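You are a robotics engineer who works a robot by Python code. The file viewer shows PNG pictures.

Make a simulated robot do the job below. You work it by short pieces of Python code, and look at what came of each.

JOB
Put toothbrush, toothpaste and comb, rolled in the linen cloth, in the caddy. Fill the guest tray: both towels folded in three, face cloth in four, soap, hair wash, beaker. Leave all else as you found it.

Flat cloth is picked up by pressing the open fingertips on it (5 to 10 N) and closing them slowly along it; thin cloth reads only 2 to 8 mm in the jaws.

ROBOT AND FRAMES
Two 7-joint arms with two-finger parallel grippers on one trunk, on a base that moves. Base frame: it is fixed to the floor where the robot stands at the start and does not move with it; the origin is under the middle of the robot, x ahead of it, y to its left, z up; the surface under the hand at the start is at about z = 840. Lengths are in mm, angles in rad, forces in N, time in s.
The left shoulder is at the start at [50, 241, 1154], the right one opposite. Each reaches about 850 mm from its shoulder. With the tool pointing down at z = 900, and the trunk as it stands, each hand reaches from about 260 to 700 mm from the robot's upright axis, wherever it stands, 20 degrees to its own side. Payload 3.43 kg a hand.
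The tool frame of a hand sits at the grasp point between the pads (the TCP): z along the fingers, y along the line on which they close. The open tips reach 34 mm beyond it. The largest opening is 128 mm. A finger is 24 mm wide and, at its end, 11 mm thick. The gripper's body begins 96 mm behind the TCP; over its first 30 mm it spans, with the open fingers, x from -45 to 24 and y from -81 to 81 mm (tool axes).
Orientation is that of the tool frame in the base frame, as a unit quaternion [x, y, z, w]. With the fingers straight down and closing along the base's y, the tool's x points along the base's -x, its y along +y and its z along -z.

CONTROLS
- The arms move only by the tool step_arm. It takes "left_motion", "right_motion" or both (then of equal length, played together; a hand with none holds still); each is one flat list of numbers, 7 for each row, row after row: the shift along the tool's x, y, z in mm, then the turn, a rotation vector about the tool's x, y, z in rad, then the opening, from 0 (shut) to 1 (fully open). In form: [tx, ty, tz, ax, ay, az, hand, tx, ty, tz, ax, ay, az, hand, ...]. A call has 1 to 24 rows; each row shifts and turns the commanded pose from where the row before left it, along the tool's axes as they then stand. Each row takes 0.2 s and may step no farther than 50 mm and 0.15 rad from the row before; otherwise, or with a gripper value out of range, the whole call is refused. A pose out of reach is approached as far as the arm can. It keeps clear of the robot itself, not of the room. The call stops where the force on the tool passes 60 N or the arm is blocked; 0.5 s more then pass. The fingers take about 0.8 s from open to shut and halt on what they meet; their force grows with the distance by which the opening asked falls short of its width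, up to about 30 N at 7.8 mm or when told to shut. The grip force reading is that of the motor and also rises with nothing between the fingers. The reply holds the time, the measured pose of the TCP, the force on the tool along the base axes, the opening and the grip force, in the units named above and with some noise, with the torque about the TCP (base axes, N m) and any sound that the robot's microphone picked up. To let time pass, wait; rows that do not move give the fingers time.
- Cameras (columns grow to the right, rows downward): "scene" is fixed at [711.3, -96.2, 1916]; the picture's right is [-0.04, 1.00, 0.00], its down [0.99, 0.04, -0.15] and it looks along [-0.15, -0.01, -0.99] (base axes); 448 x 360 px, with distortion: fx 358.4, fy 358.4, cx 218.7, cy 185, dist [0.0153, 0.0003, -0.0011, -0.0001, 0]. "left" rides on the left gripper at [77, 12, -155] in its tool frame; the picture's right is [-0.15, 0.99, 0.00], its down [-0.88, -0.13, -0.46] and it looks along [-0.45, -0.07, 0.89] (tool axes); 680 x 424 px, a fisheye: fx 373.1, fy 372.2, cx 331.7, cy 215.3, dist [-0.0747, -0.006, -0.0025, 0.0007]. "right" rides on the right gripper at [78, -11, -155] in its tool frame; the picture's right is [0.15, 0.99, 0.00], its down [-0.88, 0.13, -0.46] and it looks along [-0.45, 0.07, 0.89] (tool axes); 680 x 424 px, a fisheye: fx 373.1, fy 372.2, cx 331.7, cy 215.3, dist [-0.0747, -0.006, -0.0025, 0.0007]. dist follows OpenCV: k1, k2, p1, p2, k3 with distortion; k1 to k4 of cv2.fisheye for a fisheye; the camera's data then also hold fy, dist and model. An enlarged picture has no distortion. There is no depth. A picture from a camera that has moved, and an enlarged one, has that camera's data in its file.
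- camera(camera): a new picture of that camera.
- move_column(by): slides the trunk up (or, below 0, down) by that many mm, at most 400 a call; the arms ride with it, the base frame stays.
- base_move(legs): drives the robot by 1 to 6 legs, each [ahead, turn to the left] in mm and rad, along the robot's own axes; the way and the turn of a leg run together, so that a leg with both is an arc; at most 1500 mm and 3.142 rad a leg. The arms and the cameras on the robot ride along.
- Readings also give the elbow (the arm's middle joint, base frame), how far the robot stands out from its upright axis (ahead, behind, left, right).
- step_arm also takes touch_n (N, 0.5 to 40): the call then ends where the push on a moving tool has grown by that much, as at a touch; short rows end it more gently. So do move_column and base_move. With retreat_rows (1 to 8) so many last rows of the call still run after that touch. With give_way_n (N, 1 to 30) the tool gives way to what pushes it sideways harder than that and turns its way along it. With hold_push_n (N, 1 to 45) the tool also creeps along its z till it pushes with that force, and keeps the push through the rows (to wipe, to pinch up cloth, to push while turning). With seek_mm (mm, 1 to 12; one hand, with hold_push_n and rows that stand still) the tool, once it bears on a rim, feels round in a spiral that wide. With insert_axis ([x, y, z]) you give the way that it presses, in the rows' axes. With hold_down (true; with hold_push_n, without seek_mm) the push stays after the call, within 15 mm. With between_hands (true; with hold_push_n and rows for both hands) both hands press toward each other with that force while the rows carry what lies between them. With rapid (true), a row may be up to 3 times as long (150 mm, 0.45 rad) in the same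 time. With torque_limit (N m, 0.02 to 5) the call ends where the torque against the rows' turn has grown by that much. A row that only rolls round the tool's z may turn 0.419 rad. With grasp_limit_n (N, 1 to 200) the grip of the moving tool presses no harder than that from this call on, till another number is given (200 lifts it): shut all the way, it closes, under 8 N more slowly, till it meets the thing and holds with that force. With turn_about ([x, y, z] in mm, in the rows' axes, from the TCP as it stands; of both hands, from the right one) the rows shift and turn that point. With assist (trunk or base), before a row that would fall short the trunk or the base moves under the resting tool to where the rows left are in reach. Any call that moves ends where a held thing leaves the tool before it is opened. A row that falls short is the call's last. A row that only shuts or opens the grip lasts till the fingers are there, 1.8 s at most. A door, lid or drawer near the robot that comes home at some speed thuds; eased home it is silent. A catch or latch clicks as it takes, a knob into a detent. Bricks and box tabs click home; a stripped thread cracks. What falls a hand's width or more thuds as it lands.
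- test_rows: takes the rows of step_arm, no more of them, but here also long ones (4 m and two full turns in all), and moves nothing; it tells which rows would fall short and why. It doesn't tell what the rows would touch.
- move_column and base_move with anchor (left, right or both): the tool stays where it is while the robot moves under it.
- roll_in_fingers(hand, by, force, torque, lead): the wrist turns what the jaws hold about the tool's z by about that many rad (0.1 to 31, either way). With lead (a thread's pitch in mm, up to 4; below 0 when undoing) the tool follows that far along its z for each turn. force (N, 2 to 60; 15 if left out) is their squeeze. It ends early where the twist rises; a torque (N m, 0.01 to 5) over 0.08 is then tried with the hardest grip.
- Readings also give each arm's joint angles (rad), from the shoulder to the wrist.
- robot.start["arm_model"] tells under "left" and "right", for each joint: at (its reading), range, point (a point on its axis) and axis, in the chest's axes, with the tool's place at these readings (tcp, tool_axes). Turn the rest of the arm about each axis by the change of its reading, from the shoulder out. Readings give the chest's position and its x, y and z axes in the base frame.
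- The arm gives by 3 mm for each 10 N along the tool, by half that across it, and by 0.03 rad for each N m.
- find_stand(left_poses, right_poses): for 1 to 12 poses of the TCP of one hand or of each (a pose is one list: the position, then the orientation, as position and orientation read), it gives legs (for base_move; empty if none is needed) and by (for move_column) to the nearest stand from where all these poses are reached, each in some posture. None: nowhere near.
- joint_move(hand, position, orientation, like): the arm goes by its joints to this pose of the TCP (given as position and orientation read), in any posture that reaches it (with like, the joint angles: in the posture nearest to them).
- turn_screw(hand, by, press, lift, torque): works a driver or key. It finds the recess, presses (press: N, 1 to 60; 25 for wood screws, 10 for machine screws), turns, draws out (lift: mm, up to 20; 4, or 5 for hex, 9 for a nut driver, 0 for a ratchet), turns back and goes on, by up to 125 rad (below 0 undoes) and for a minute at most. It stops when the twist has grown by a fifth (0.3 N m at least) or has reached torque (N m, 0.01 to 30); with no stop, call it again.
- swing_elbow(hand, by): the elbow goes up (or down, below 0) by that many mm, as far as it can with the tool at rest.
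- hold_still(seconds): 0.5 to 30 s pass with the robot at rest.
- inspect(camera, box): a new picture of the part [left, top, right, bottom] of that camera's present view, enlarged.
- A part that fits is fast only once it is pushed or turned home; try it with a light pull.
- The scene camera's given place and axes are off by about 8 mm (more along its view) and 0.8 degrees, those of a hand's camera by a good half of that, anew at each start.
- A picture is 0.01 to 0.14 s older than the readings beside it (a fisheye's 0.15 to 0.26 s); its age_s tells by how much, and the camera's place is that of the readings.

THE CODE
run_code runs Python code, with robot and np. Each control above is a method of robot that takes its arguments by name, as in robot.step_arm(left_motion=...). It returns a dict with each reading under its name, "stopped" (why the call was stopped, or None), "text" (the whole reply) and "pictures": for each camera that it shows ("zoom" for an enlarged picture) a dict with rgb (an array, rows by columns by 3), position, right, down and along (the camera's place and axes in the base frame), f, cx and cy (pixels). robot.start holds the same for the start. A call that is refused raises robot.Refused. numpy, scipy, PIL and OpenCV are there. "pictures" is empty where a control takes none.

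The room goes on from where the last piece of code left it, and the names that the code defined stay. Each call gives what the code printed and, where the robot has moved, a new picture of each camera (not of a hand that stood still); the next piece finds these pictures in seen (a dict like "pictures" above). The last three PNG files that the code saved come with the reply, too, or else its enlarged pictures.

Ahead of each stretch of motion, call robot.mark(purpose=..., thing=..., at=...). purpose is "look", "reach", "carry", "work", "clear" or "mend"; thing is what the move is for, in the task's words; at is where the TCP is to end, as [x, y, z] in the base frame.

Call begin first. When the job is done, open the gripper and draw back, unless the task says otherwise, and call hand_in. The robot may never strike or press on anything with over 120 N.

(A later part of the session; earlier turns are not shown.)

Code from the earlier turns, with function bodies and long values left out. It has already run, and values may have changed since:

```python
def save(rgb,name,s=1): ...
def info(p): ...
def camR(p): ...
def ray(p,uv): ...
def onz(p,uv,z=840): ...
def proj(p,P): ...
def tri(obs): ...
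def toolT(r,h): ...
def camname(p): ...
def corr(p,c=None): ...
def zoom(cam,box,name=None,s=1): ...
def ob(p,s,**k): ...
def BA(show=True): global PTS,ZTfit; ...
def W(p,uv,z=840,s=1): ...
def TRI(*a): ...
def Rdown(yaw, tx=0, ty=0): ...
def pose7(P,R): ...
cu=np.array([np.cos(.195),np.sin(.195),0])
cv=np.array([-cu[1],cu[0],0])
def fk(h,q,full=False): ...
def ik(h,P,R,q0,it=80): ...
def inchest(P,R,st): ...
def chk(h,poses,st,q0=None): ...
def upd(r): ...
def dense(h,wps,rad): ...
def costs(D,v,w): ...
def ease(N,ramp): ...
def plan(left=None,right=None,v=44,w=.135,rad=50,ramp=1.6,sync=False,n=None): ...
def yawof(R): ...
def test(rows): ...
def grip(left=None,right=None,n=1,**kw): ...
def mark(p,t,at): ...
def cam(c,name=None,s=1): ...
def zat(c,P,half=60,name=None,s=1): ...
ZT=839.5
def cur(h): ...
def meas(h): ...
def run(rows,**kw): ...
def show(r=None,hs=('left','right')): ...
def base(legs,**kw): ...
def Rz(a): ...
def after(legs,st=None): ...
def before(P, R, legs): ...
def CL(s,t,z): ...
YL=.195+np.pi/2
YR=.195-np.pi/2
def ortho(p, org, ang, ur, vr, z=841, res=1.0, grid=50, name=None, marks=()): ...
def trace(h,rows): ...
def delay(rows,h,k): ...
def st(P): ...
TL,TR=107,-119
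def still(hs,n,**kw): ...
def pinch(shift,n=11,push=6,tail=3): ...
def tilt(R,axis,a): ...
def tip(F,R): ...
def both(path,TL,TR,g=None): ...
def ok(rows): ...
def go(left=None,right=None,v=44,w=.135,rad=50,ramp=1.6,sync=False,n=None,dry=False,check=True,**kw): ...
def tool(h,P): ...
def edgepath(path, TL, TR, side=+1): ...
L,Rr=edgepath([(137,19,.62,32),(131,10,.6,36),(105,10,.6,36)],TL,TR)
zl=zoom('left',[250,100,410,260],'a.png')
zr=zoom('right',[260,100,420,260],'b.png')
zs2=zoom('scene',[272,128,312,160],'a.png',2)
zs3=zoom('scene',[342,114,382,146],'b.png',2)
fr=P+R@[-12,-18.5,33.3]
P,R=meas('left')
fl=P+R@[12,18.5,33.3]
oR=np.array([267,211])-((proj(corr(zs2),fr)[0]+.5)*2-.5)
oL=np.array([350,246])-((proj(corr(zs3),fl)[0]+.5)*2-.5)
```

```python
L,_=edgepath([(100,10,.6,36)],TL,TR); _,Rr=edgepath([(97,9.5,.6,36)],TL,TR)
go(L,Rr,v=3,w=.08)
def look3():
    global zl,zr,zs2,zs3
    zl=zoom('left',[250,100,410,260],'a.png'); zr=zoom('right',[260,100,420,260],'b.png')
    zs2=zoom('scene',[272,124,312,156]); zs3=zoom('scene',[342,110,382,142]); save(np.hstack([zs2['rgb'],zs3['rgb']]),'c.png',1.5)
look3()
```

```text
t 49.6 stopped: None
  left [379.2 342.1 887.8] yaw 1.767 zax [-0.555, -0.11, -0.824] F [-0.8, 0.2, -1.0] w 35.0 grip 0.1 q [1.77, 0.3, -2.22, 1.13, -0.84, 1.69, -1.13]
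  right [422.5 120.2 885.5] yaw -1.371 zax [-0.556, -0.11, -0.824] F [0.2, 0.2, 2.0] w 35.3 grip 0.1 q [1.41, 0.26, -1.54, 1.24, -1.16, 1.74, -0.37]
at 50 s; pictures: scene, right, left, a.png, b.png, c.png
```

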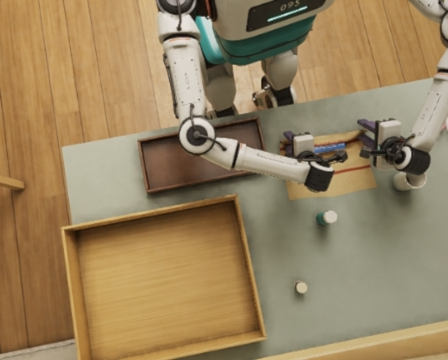

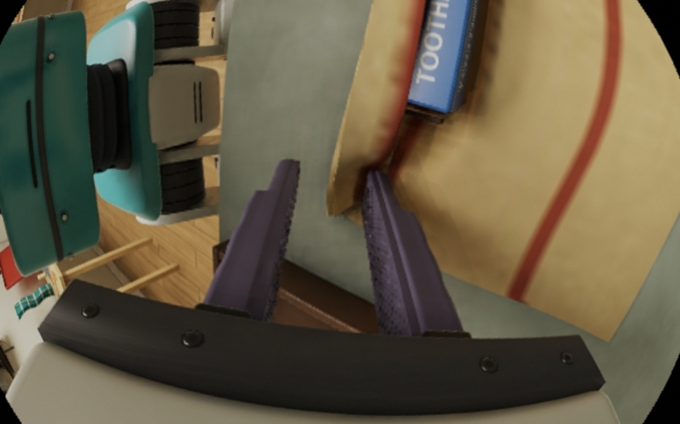

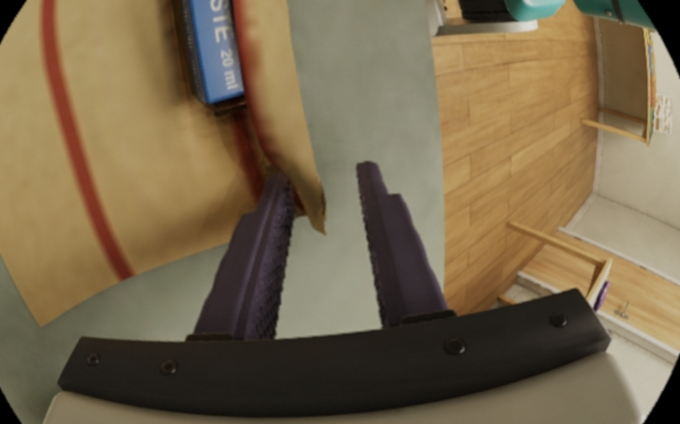

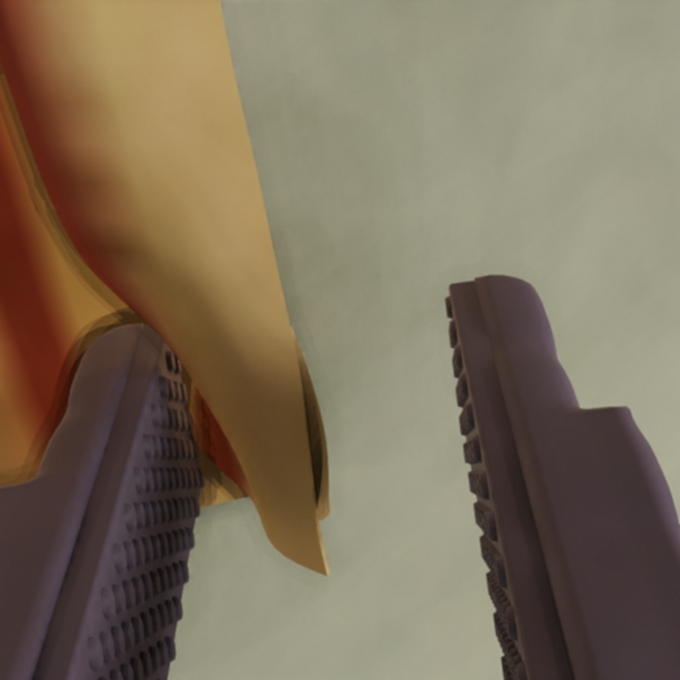

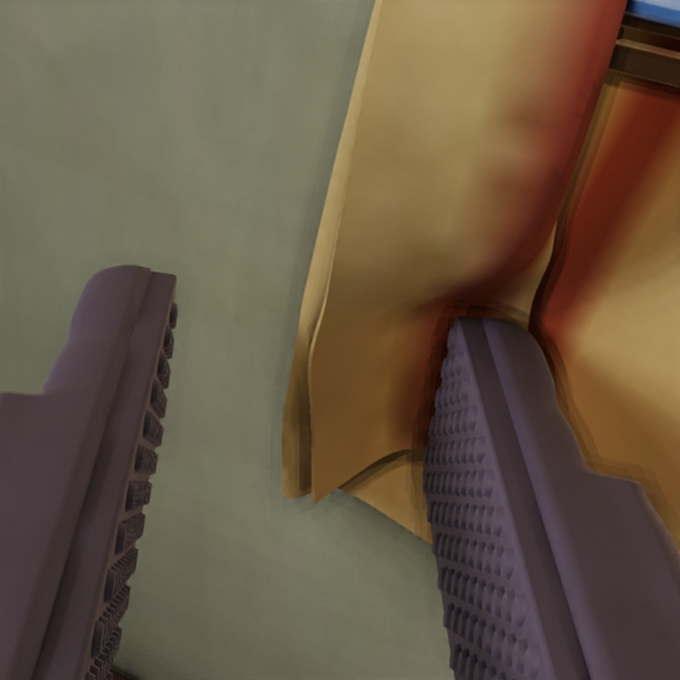

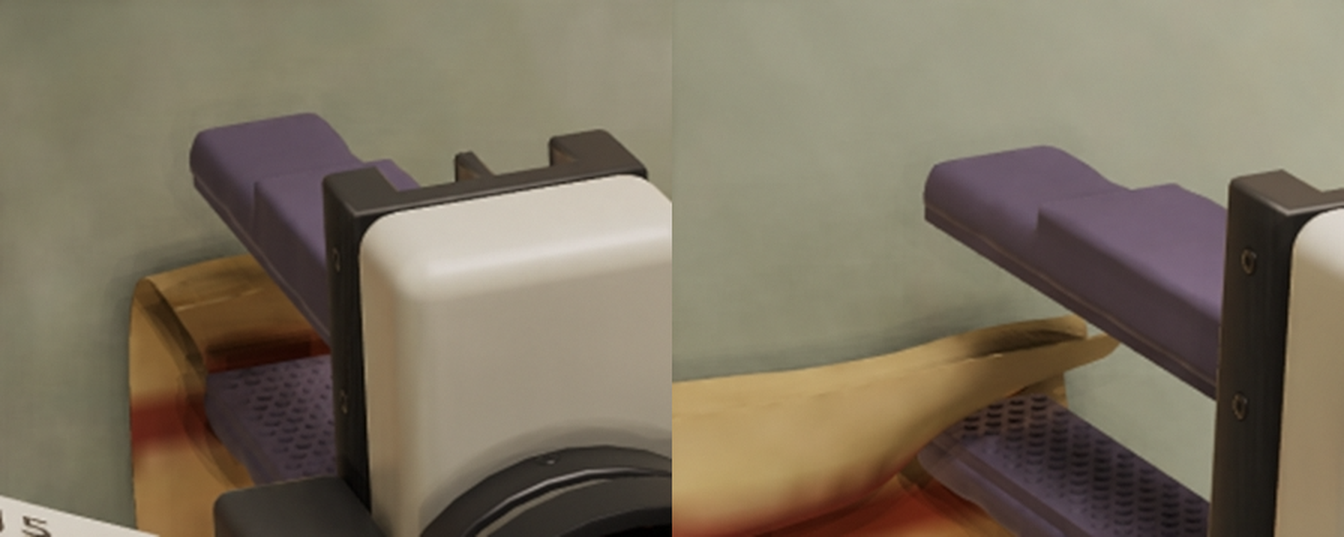

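```python
P,R=meas('right'); fr=P+R@[-12,-18.5,33.3]; P,R=meas('left'); fl=P+R@[12,18.5,33.3]
oR=np.array([194,181])-((proj(corr(zs2),fr)[0]+.5)*1.5-.5); oL=np.array([253,219])-((proj(corr(zs3),fl)[0]+.5)*1.5-.5); print(oR,oL)
for n,h,a,b in [('hem R','right',(zr,(315,502),1),(zs2,np.array((176,310))-oR,1.5)),('fold R','right',(zr,(285,497),1),(zs2,np.array((146,278))-oR,1.5)),
  ('hem L','left',(zl,(328,575),1),(zs3,np.array((448,339))-oL,1.5)),('fold L','left',(zl,(329,513),1),(zs3,np.array((410,315))-oL,1.5)),('merge L','left',(zl,(292,326),1),(zs3,np.array((270,341))-oL,1.5))]:
    X,e=TRI(a,b); print(n,st(X)-[0,0,ZT],e,tool(h,X))
zs=zoom('scene',[265,105,385,205],'c.png',2)
```

```text
[ 3.7 -1.5] [ 8.7 -0. ]
hem R [[  88.9 -135.    16.8]] [0.3, 0.3] [-17.1   5.2  31.9]
fold R [[  81.4 -138.6   12.9]] [0.6, 0.6] [-20.6   1.2  39.3]
hem L [[100.3 117.9  47.1]] [0.5, 0.5] [-9.8  1.7  2.6]
fold L [[ 92.1 117.5  35.5]] [0.7, 0.7] [-9.3  1.9 16.8]
merge L [[93.1 91.5 36.3]] [0.3, 0.3] [16.7  1.4 15.6]
at 50 s; pictures: c.png
```

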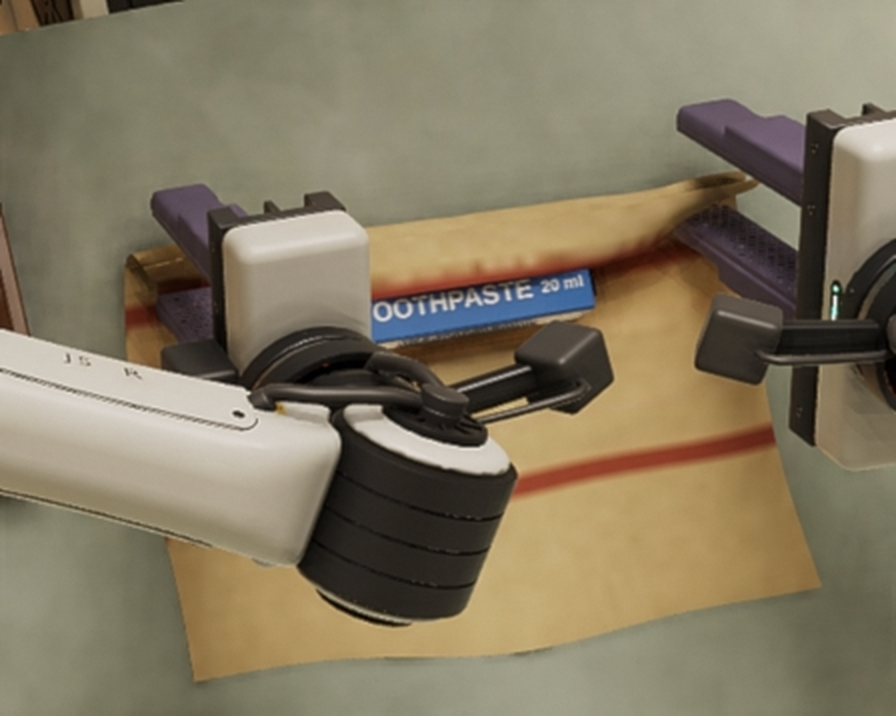

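```python
P,R=cur('left')
go([(P+R@[0,0,-3],R,14),(P+R@[-2,0,-17],R,9)],v=5,rad=3,n=5)
P,R=meas('left')
zl=zoom('left',[250,100,410,260],'a.png'); zs3=zoom('scene',[342,112,382,144],'b.png',2); zs=zoom('scene',[265,105,385,205],'c.png',2)
```

```text
t 51.7 stopped: None
  left [388.9 346.6 902.2] yaw 1.768 zax [-0.553, -0.11, -0.826] F [-0.1, 0.0, -0.4] w 9.6 grip 0.1 q [1.78, 0.28, -2.21, 1.08, -0.84, 1.73, -1.15]
at 52 s; pictures: scene, left, a.png, b.png, c.png
```

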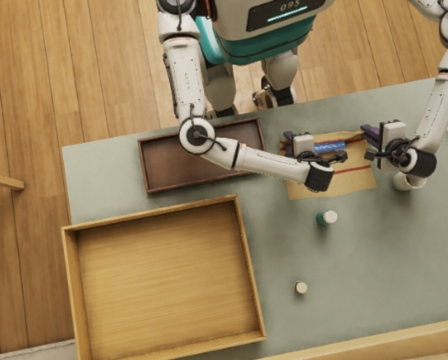

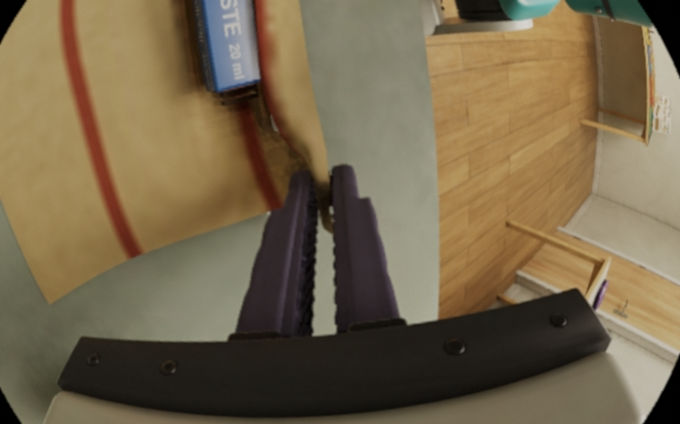

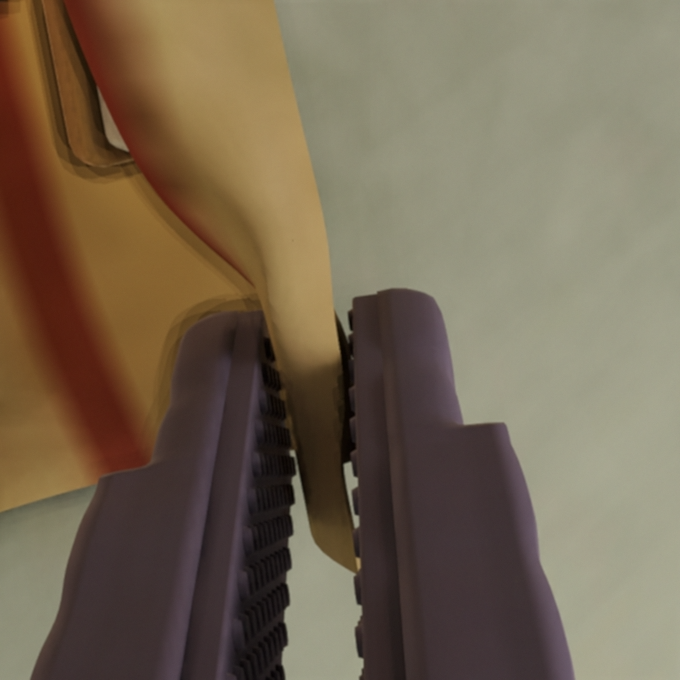

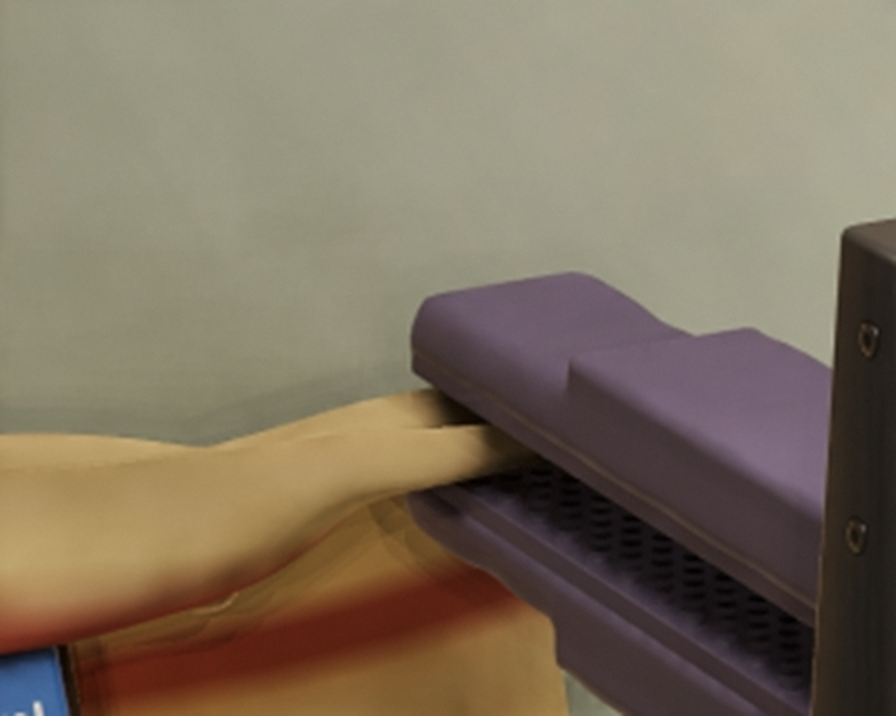

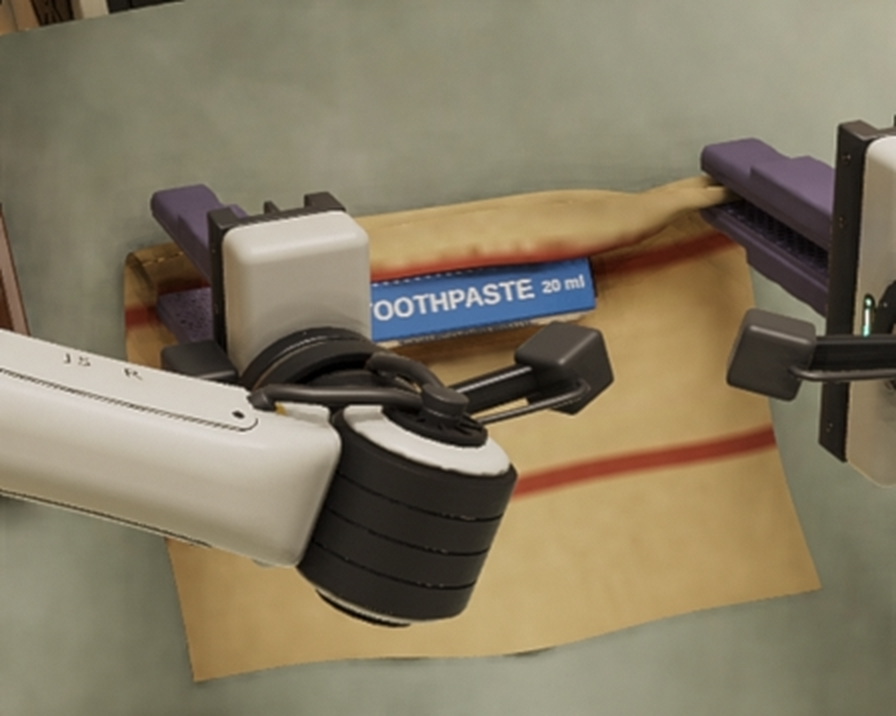

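```python
P,R=cur('left')
go([(P+R@[0,0,-8],R,9.6)],v=5,n=3)
zl=zoom('left',[250,100,410,260],'a.png'); zs3=zoom('scene',[342,112,382,144],'b.png',2)
```

```text
t 53.4 stopped: None
  left [393.7 347.5 908.2] yaw 1.767 zax [-0.552, -0.113, -0.826] F [0.4, 0.0, 1.1] w 9.6 grip 0.1 q [1.78, 0.27, -2.2, 1.05, -0.83, 1.75, -1.16]
at 53 s; pictures: scene, left, a.png, b.png
```

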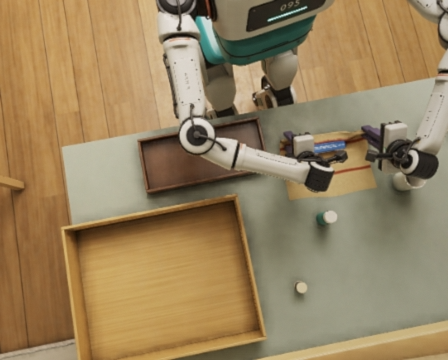

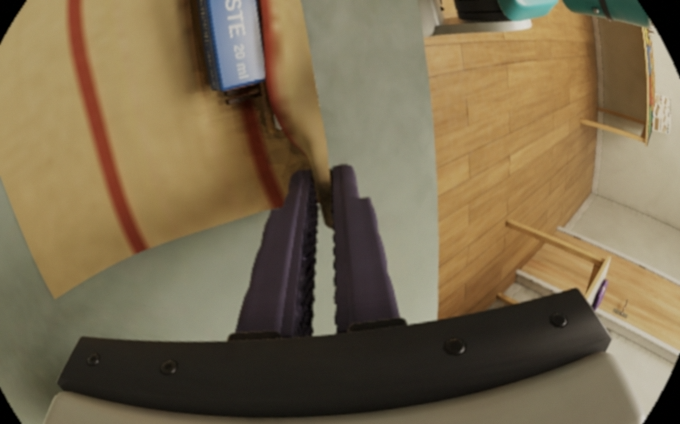

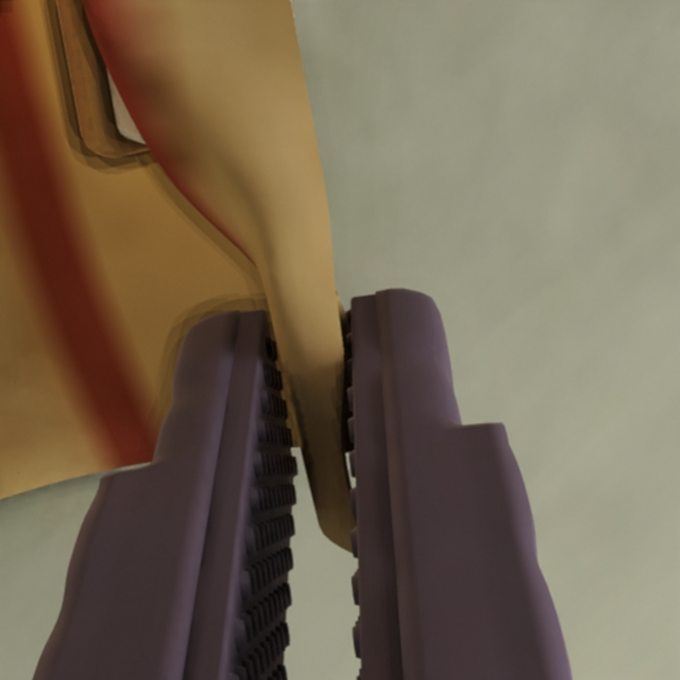

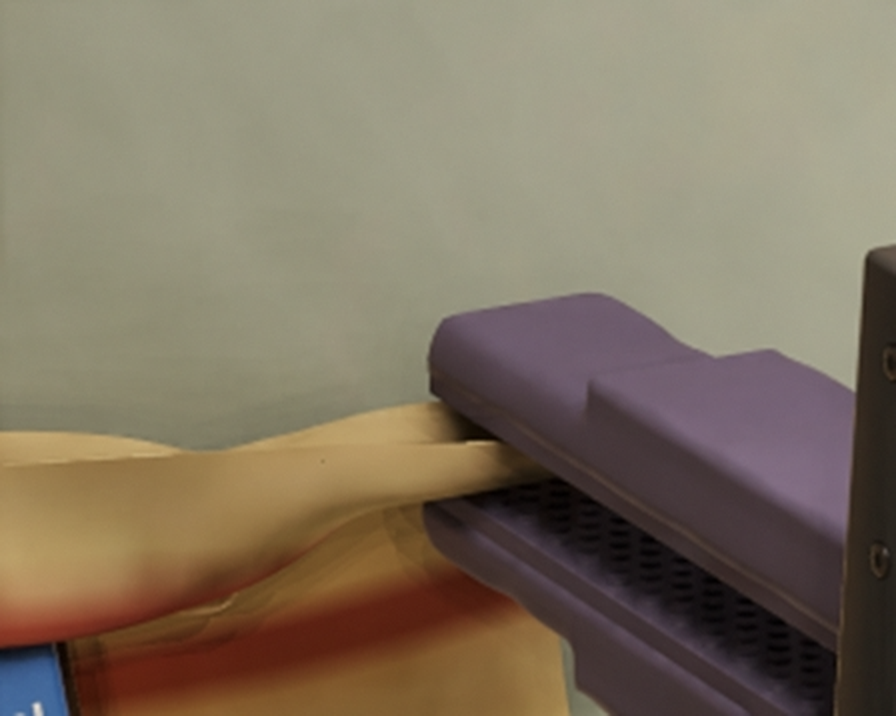

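```python
P,R=cur('left')
go([(P+R@[0,0,-11],R,9.6)],v=5,n=3)
zl=zoom('left',[250,100,410,260],'a.png'); zs3=zoom('scene',[342,114,382,146],'b.png',2)
```

```text
t 54.6 stopped: None
  left [399.3 347.2 919. ] yaw 1.768 zax [-0.553, -0.11, -0.826] F [0.0, -0.4, -0.4] w 9.6 grip 0.1 q [1.78, 0.25, -2.19, 1.0, -0.83, 1.78, -1.18]
at 55 s; pictures: scene, left, a.png, b.png
```

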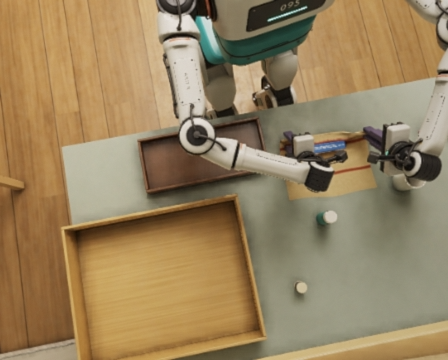

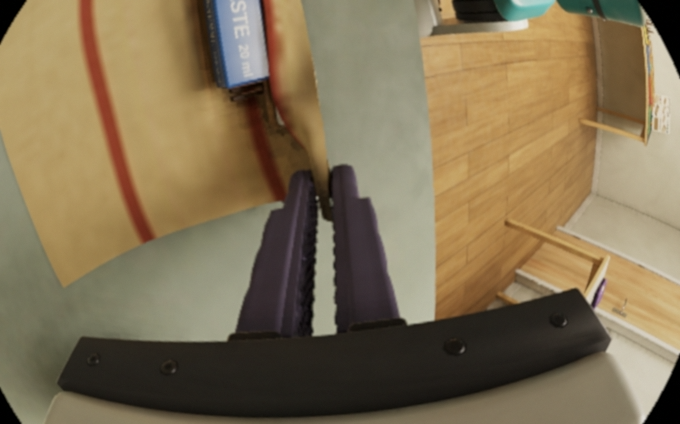

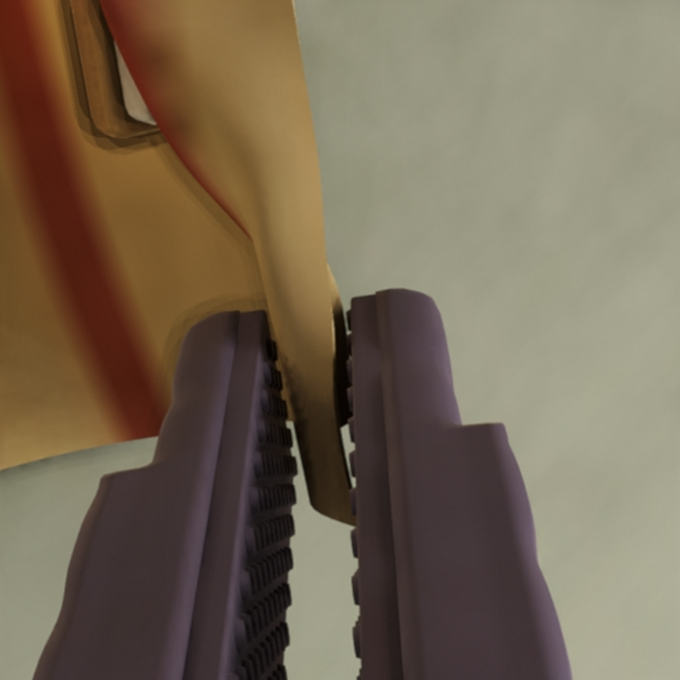

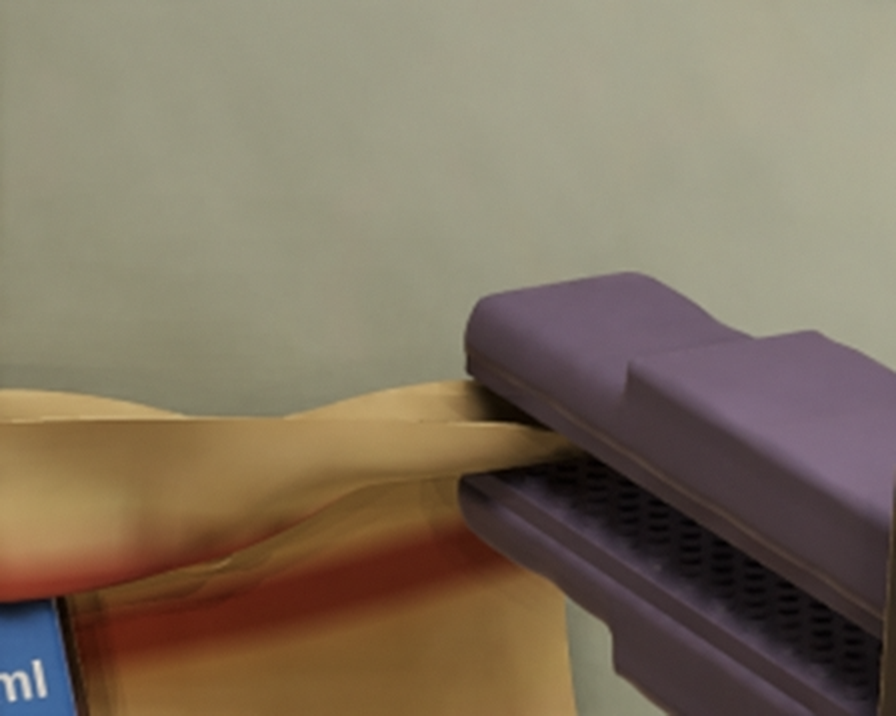

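```python
P,R=cur('left')
go([(P+R@[0,0,-3],R,0)],v=5,n=3)
zl=zoom('left',[250,100,410,260],'a.png'); zs3=zoom('scene',[342,114,382,146],'b.png',2)
```

```text
t 56.4 stopped: None
  left [401.  348.2 920.2] yaw 1.767 zax [-0.552, -0.113, -0.826] F [-0.4, 0.4, 0.4] w 1.4 grip 24.0 q [1.78, 0.25, -2.19, 0.99, -0.83, 1.79, -1.18]
at 56 s; pictures: scene, left, a.png, b.png
```

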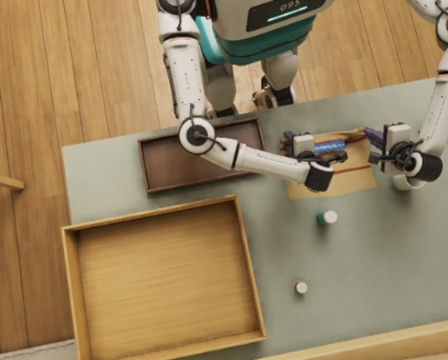

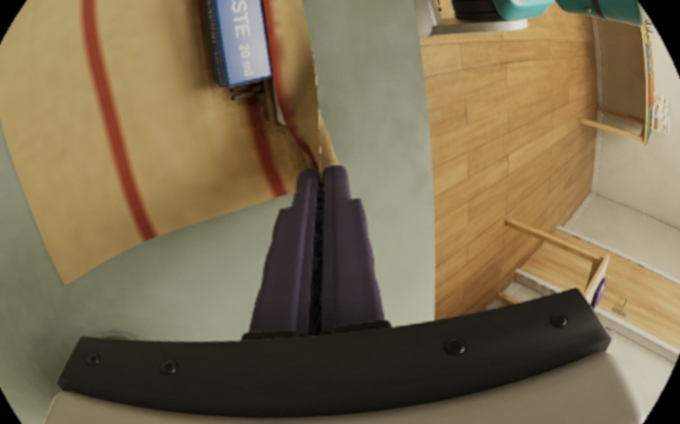

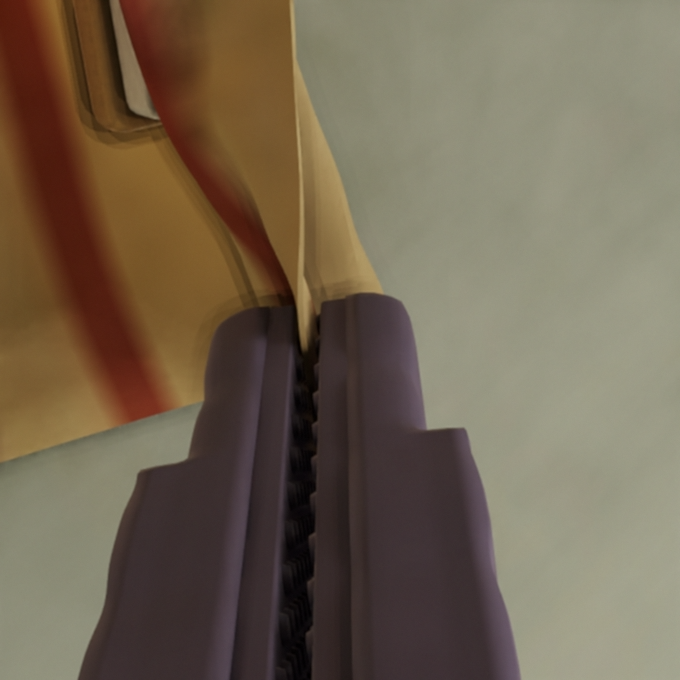

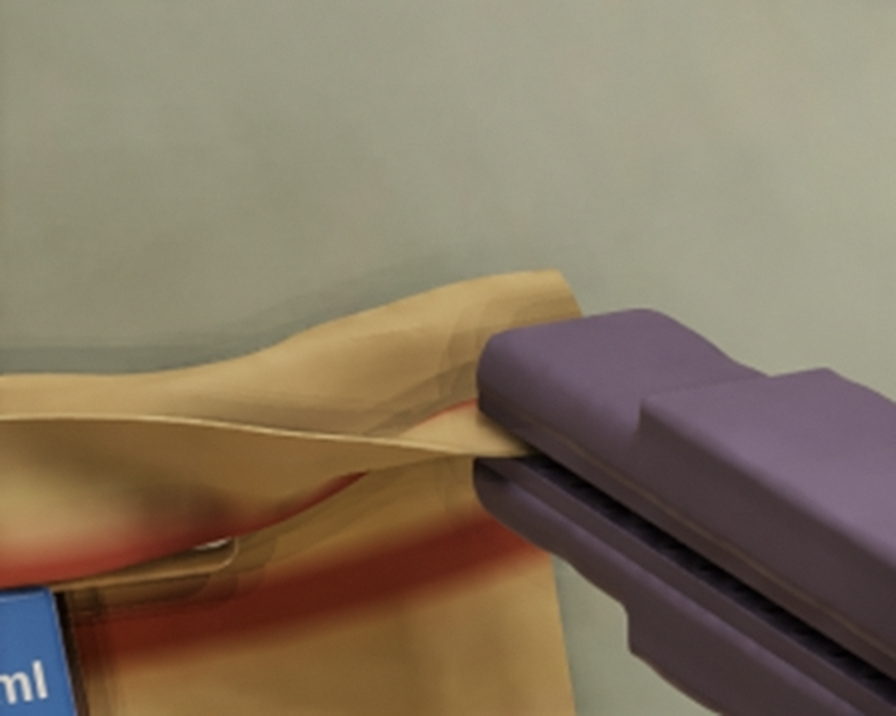

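```python
L,_=both([(126,52,.5)],107,TR); _,Rr=edgepath([(99,13,.6,36)],TL,TR)
go(L,Rr,v=6,w=.05)
zl=zoom('left',[200,0,420,220],'a.png'); zr=zoom('right',[260,60,440,240],'b.png'); zs=zoom('scene',[265,105,385,205],'c.png',2)
```

```text
t 57.7 stopped: None
  left [418.3 348.3 921.4] yaw 1.769 zax [-0.474, -0.092, -0.876] F [-0.5, 0.1, -0.3] w 1.4 grip 23.9 q [1.81, 0.26, -2.18, 1.02, -0.87, 1.72, -1.17]
  right [423.4 119.3 890.9] yaw -1.371 zax [-0.556, -0.11, -0.824] F [0.4, 0.7, 0.2] w 35.3 grip 0.1 q [1.42, 0.26, -1.54, 1.24, -1.15, 1.75, -0.37]
at 59 s; pictures: scene, right, left, a.png, b.png, c.png
```

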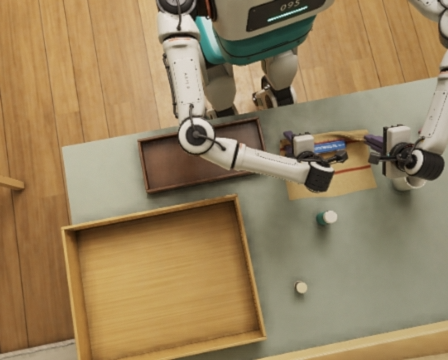

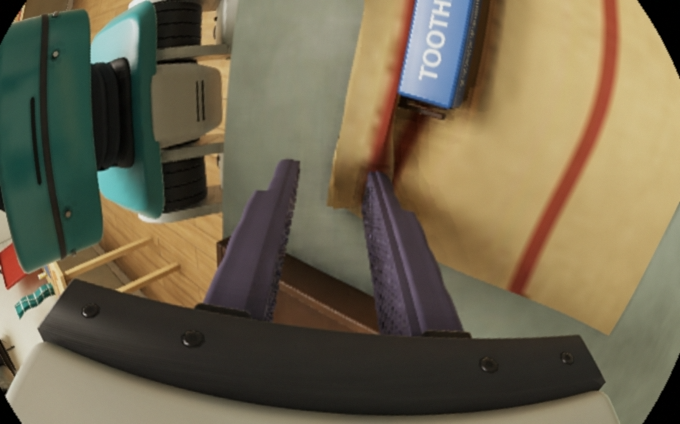

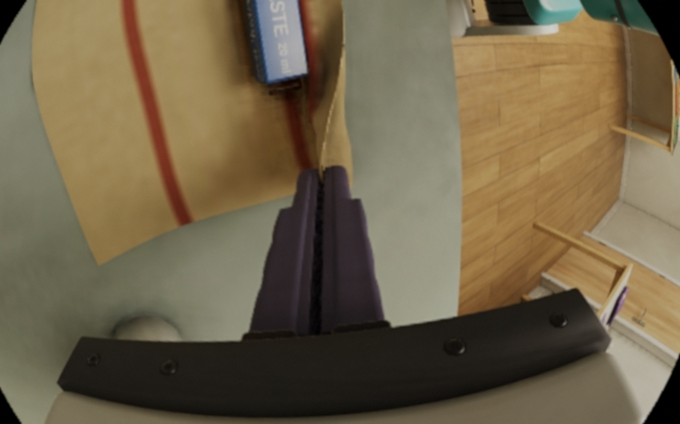

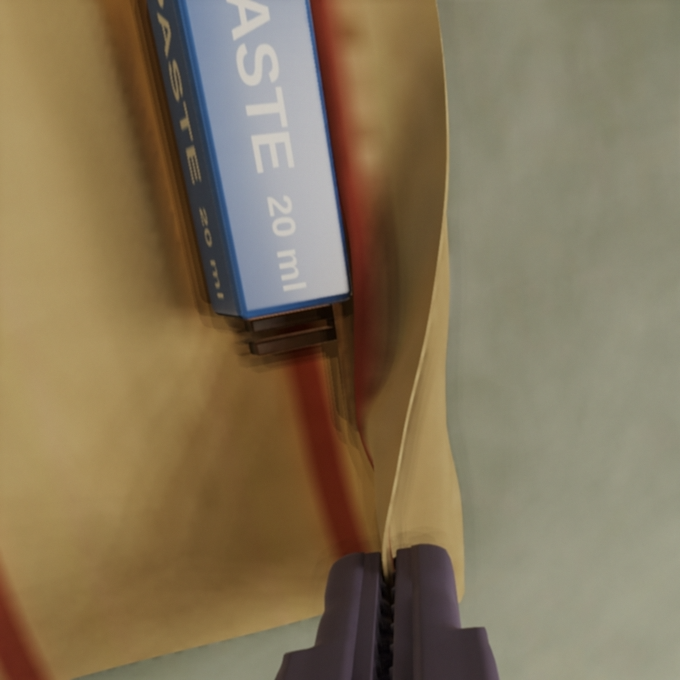

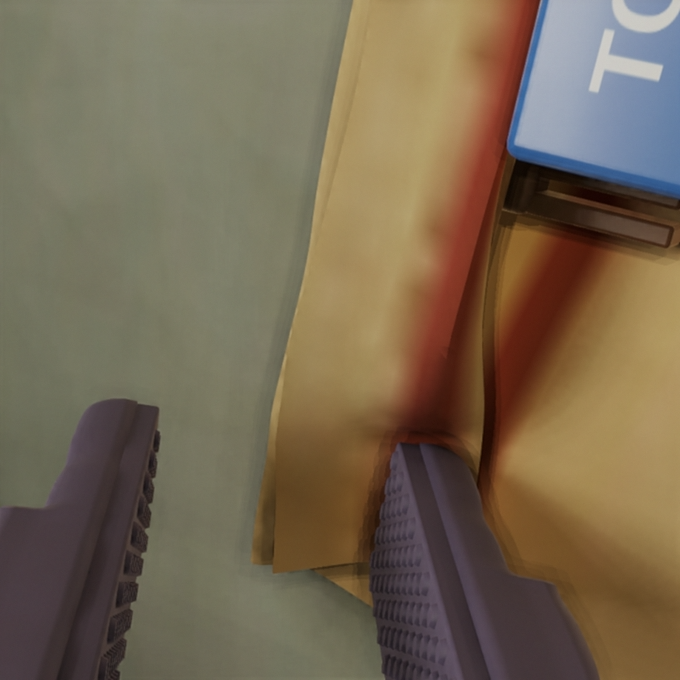

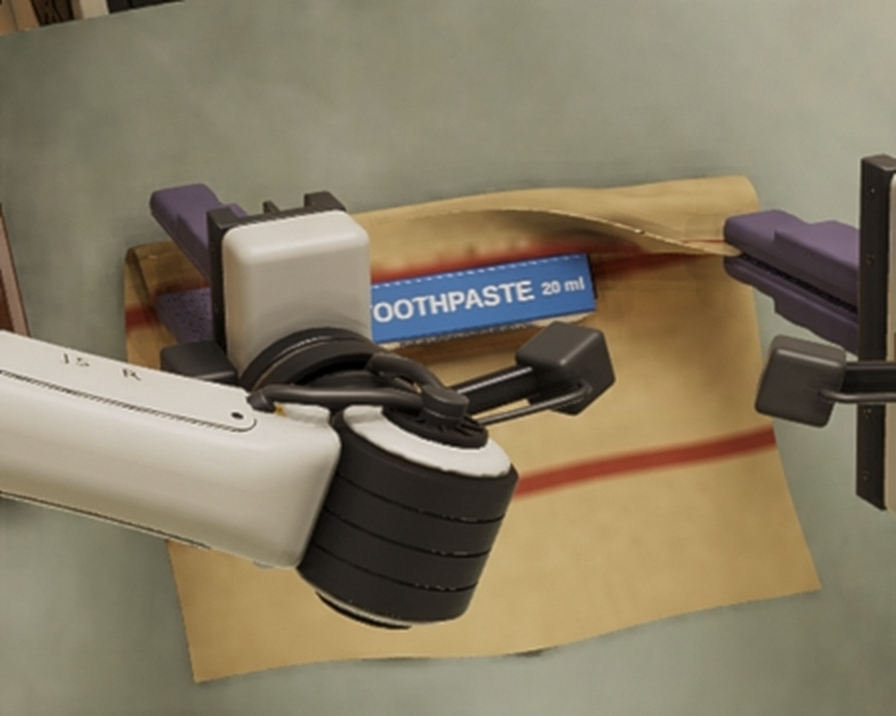

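```python
def curve3(pa,ptsa,sa,pb,ptsb,sb,off=(0,0),rng=(120,400)):
    qa=corr(pa); qb=corr(pb); B=np.array(ptsb,float)-off
    Bd=np.vstack([np.linspace(B[i],B[i+1],40) for i in range(len(B)-1)]); out=[]
    for uv in ptsa:
        d=ray(qa,[(np.array(uv,float)+.5)/sa-.5])[0]; X=qa['position']+np.arange(*rng,.5)[:,None]*d
        U=(proj(qb,X)+.5)*sb-.5; D=np.linalg.norm(U[:,None]-Bd[None],axis=2).min(1); i=D.argmin(); out.append(np.r_[X[i],D[i]])
    return np.array(out)
zs3=zoom('scene',[312,114,372,150],'b.png',2)
zl2=zoom('left',[250,0,430,60],'a.png')
C=curve3(zl,[(390,520),(405,430),(425,345),(440,250),(447,150),(440,0)],1,zs,[(745,256),(690,247),(640,232),(590,217),(540,210),(490,209),(400,217)],2,off=(3,0))
print(np.c_[st(C[:,:3])-[0,0,ZT],C[:,3]])
print('paste',st(W(zl,[[245,315],[352,298],[315,0]],869)),st(W(zr,[[510,155],[540,0]],869)))
```

```text
[[133.1  80.4  76.1   0.3]
 [126.4  66.   73.9   0.1]
 [119.   53.   71.8   0.2]
 [107.   39.   60.4   0.3]
 [100.   22.9  55.1   0.3]
 [ 93.2  -1.3  47.2   0.6]]
paste [[136.1  46.  869. ]
 [111.8  46.8 869. ]
 [109.7  -5.7 869. ]] [[116.6 -61.2 869. ]
 [115.8 -44.2 869. ]]
at 59 s; pictures: b.png, a.png
```

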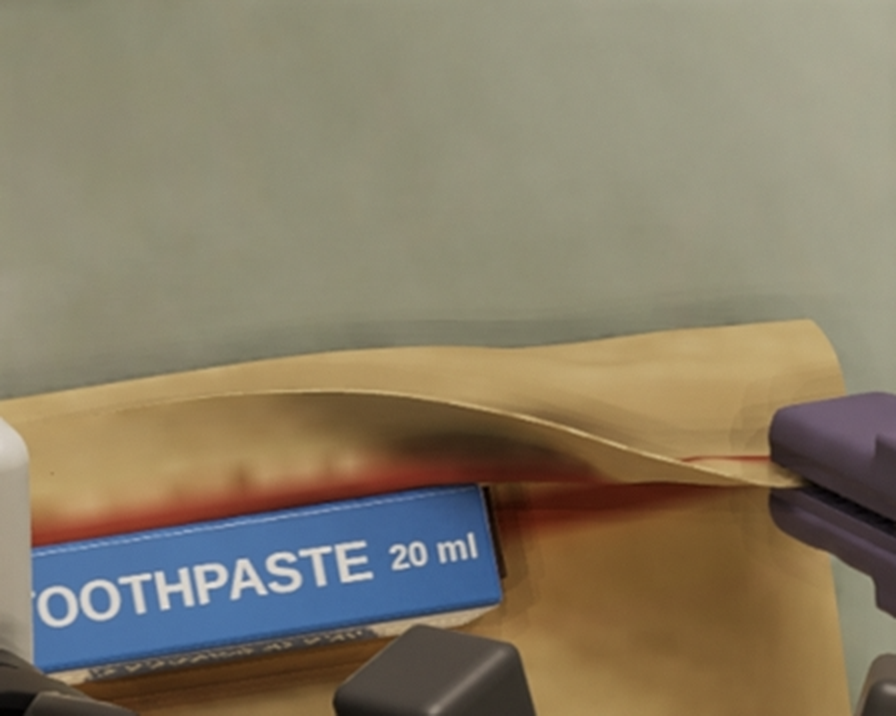

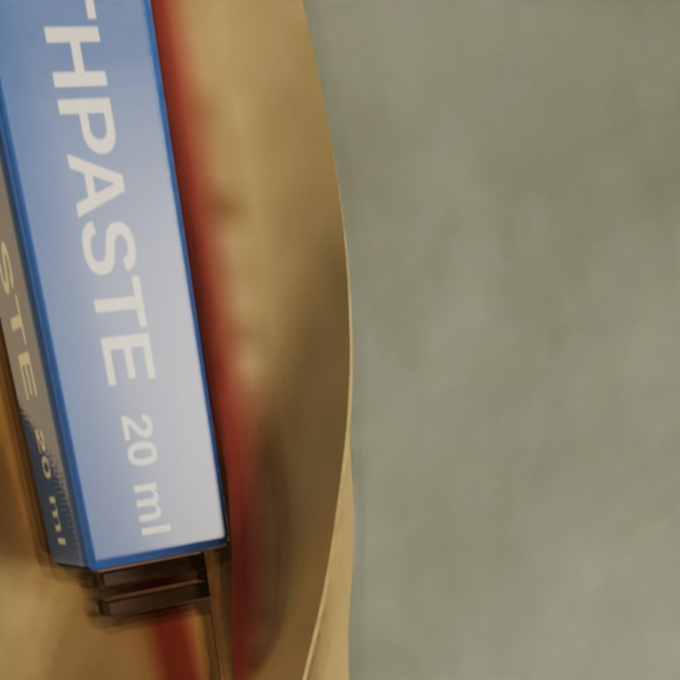

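```python
def RL(th,out=0): return tilt(tilt(Rdown(YL),cv,th),cu,-out)
def RR(th,out=0): return tilt(tilt(Rdown(YR),cv,th),cu,out)
print(RR(0,.3)[:,2]@cv, RL(0,.3)[:,2]@cv)
L=[tip(CL(126,107,ZT+53),RL(.4,.3))]
Rr=[tip(CL(95,-110,ZT+55),RR(.4,.1))+(34,),tip(CL(94,-10,ZT+75),RR(0,.3))+(32,),tip(CL(94,8,ZT+58),RR(0,.3))+(32,)]
mark('mend','linen hem',Rr[-1][0])
go(L,Rr,v=22,w=.1,rad=25)
zl=zoom('left',[200,0,420,220],'a.png'); zr=zoom('right',[240,60,440,260],'b.png'); zs=zoom('scene',[285,110,375,180],'c.png',2)
```

```text
0.29552020666133944 -0.29552020666133944
t 61.2 stopped: None
  left [411.8 355.7 922.5] yaw 1.639 zax [-0.327, -0.343, -0.881] F [1.1, 0.7, -0.4] w 1.4 grip 23.6 q [1.79, 0.49, -2.08, 1.15, -0.81, 1.58, -1.31]
  right [391.5 233.3 928.5] yaw -1.376 zax [-0.055, 0.291, -0.955] F [-0.6, 0.3, 0.1] w 31.8 grip 0.0 q [1.56, 0.22, -1.55, 1.7, -1.61, 1.3, 0.1]
at 61 s; pictures: scene, right, left, a.png, b.png, c.png
```

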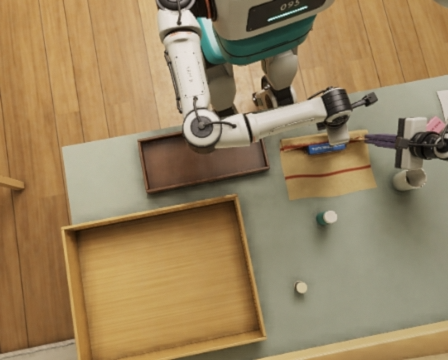

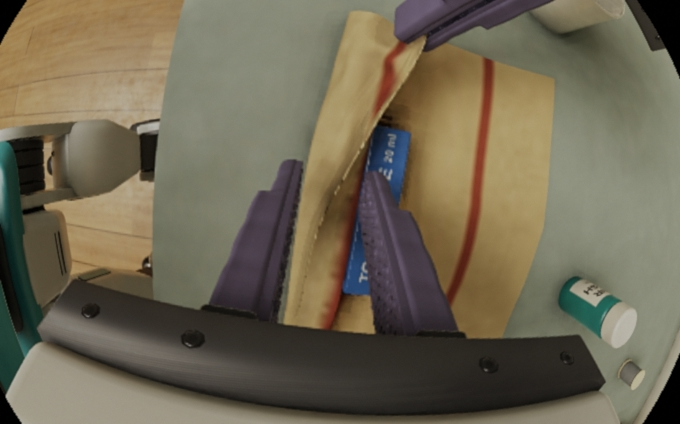

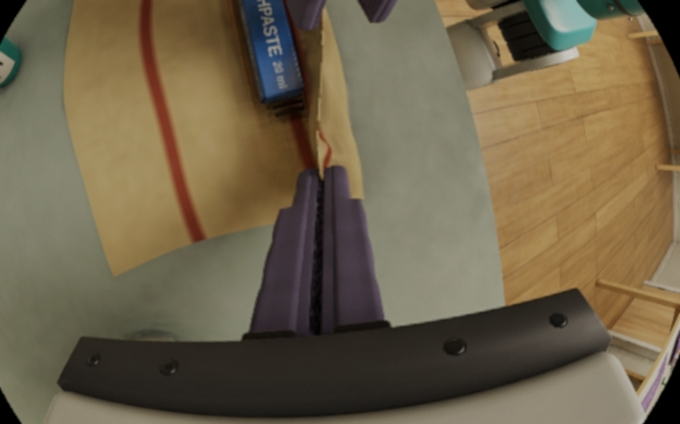

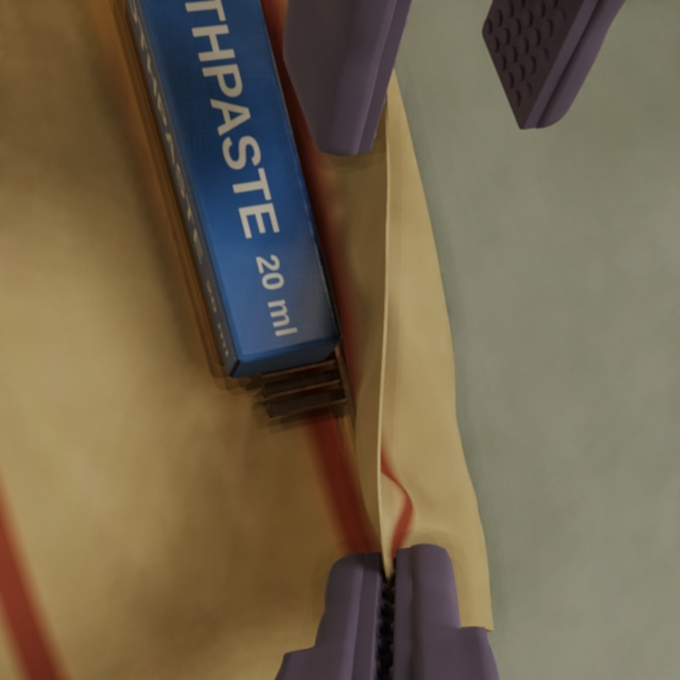

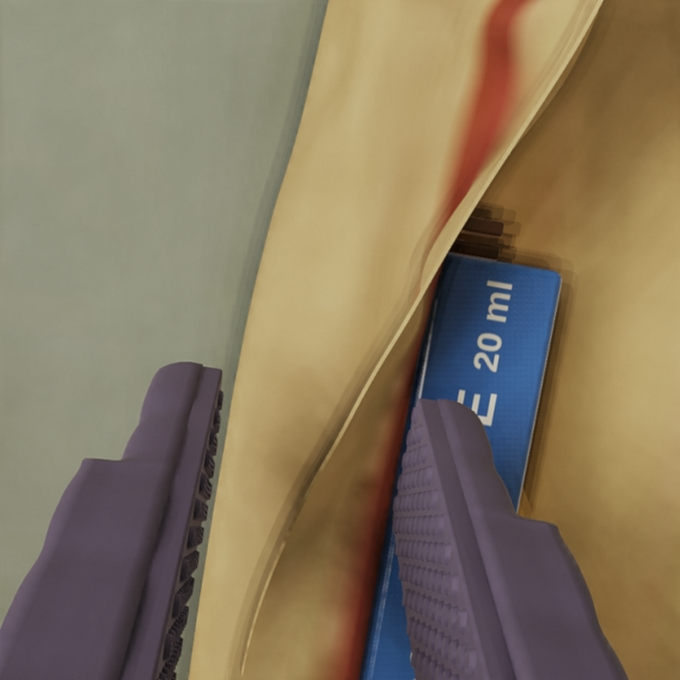

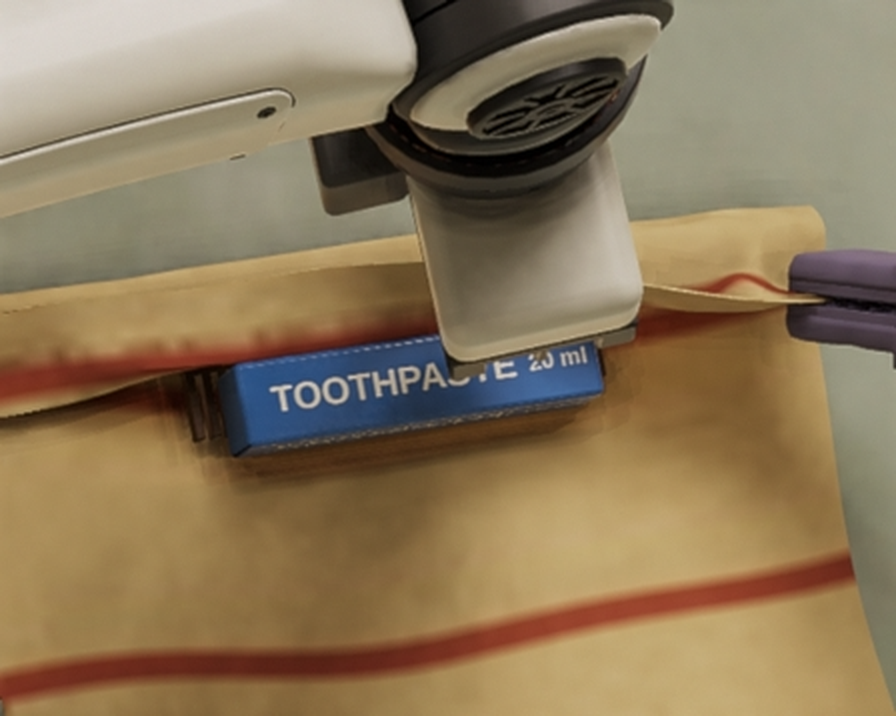

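```python
C=curve3(zr,[(600,5),(540,100),(470,205),(420,295),(370,380),(345,425),(320,465),(280,545),(245,650)],1,zl,[(388,570),(381,500),(380,450),(383,350),(387,220),(388,130),(386,80),(380,0)],1)
print(np.c_[st(C[:,:3])-[0,0,ZT],C[:,3]])
C=curve3(zr,[(345,425),(320,465),(280,545),(245,650)],1,zs,[(420,263),(350,265),(280,272),(220,280),(100,295)],2,off=(3,0))
print(np.c_[st(C[:,:3])-[0,0,ZT],C[:,3]])
print(TRI((zl,(335,340),1),(zr,(447,252),1)), st(TRI((zl,(335,340),1),(zr,(447,252),1))[0])-[0,0,ZT], st(TRI((zl,(232,365),1),(zr,(560,272),1))[0])-[0,0,ZT])
P,R=meas('right'); print('right tip',st(P+34*R[:,2])-[0,0,ZT])
```

```text
[[128.3  83.3  75.5   0.4]
 [122.8  69.7  70.6   0.9]
 [115.7  53.2  64.7   0.8]
 [110.2  37.9  62.4   0.3]
 [104.5  22.7  59.    0.6]
 [101.6  14.4  57.1   0.5]
 [ 98.5   6.5  54.    0.5]
 [ 93.8  -9.6  49.9   0.1]
 [ 90.7 -36.1  28.8  63.6]]
[[104.6  12.1  22.3  57.3]
 [100.1   4.1  30.7  30.8]
 [ 94.1 -10.9  42.6   0.3]
 [ 90.5 -33.6  37.9   0.1]]
(array([404.8, 285.3, 878.1]), [0.3, 0.3]) [[117.2  47.5  38.6]] [[140.3  47.5  33.6]]
right tip [[94.2  9.1 56.5]]
at 61 s; pictures: none, as the robot has not moved
```

```python
go(right=[tip(CL(94,-6,ZT+50),RR(0,.3))+(20,),tip(CL(94,-6,ZT+36),RR(0,.3))+(18,)],v=8,rad=8)
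zr=zoom('right',[260,100,420,260],'b.png'); zl=zoom('left',[230,0,420,100],'a.png')
```

```text
t 63.2 stopped: None
  right [395.4 218.1 907.6] yaw -1.373 zax [-0.061, 0.29, -0.955] F [0.1, 0.1, -0.6] w 18.5 grip 0.0 q [1.52, 0.27, -1.57, 1.75, -1.65, 1.26, 0.1]
at 63 s; pictures: scene, right, b.png, a.png
```

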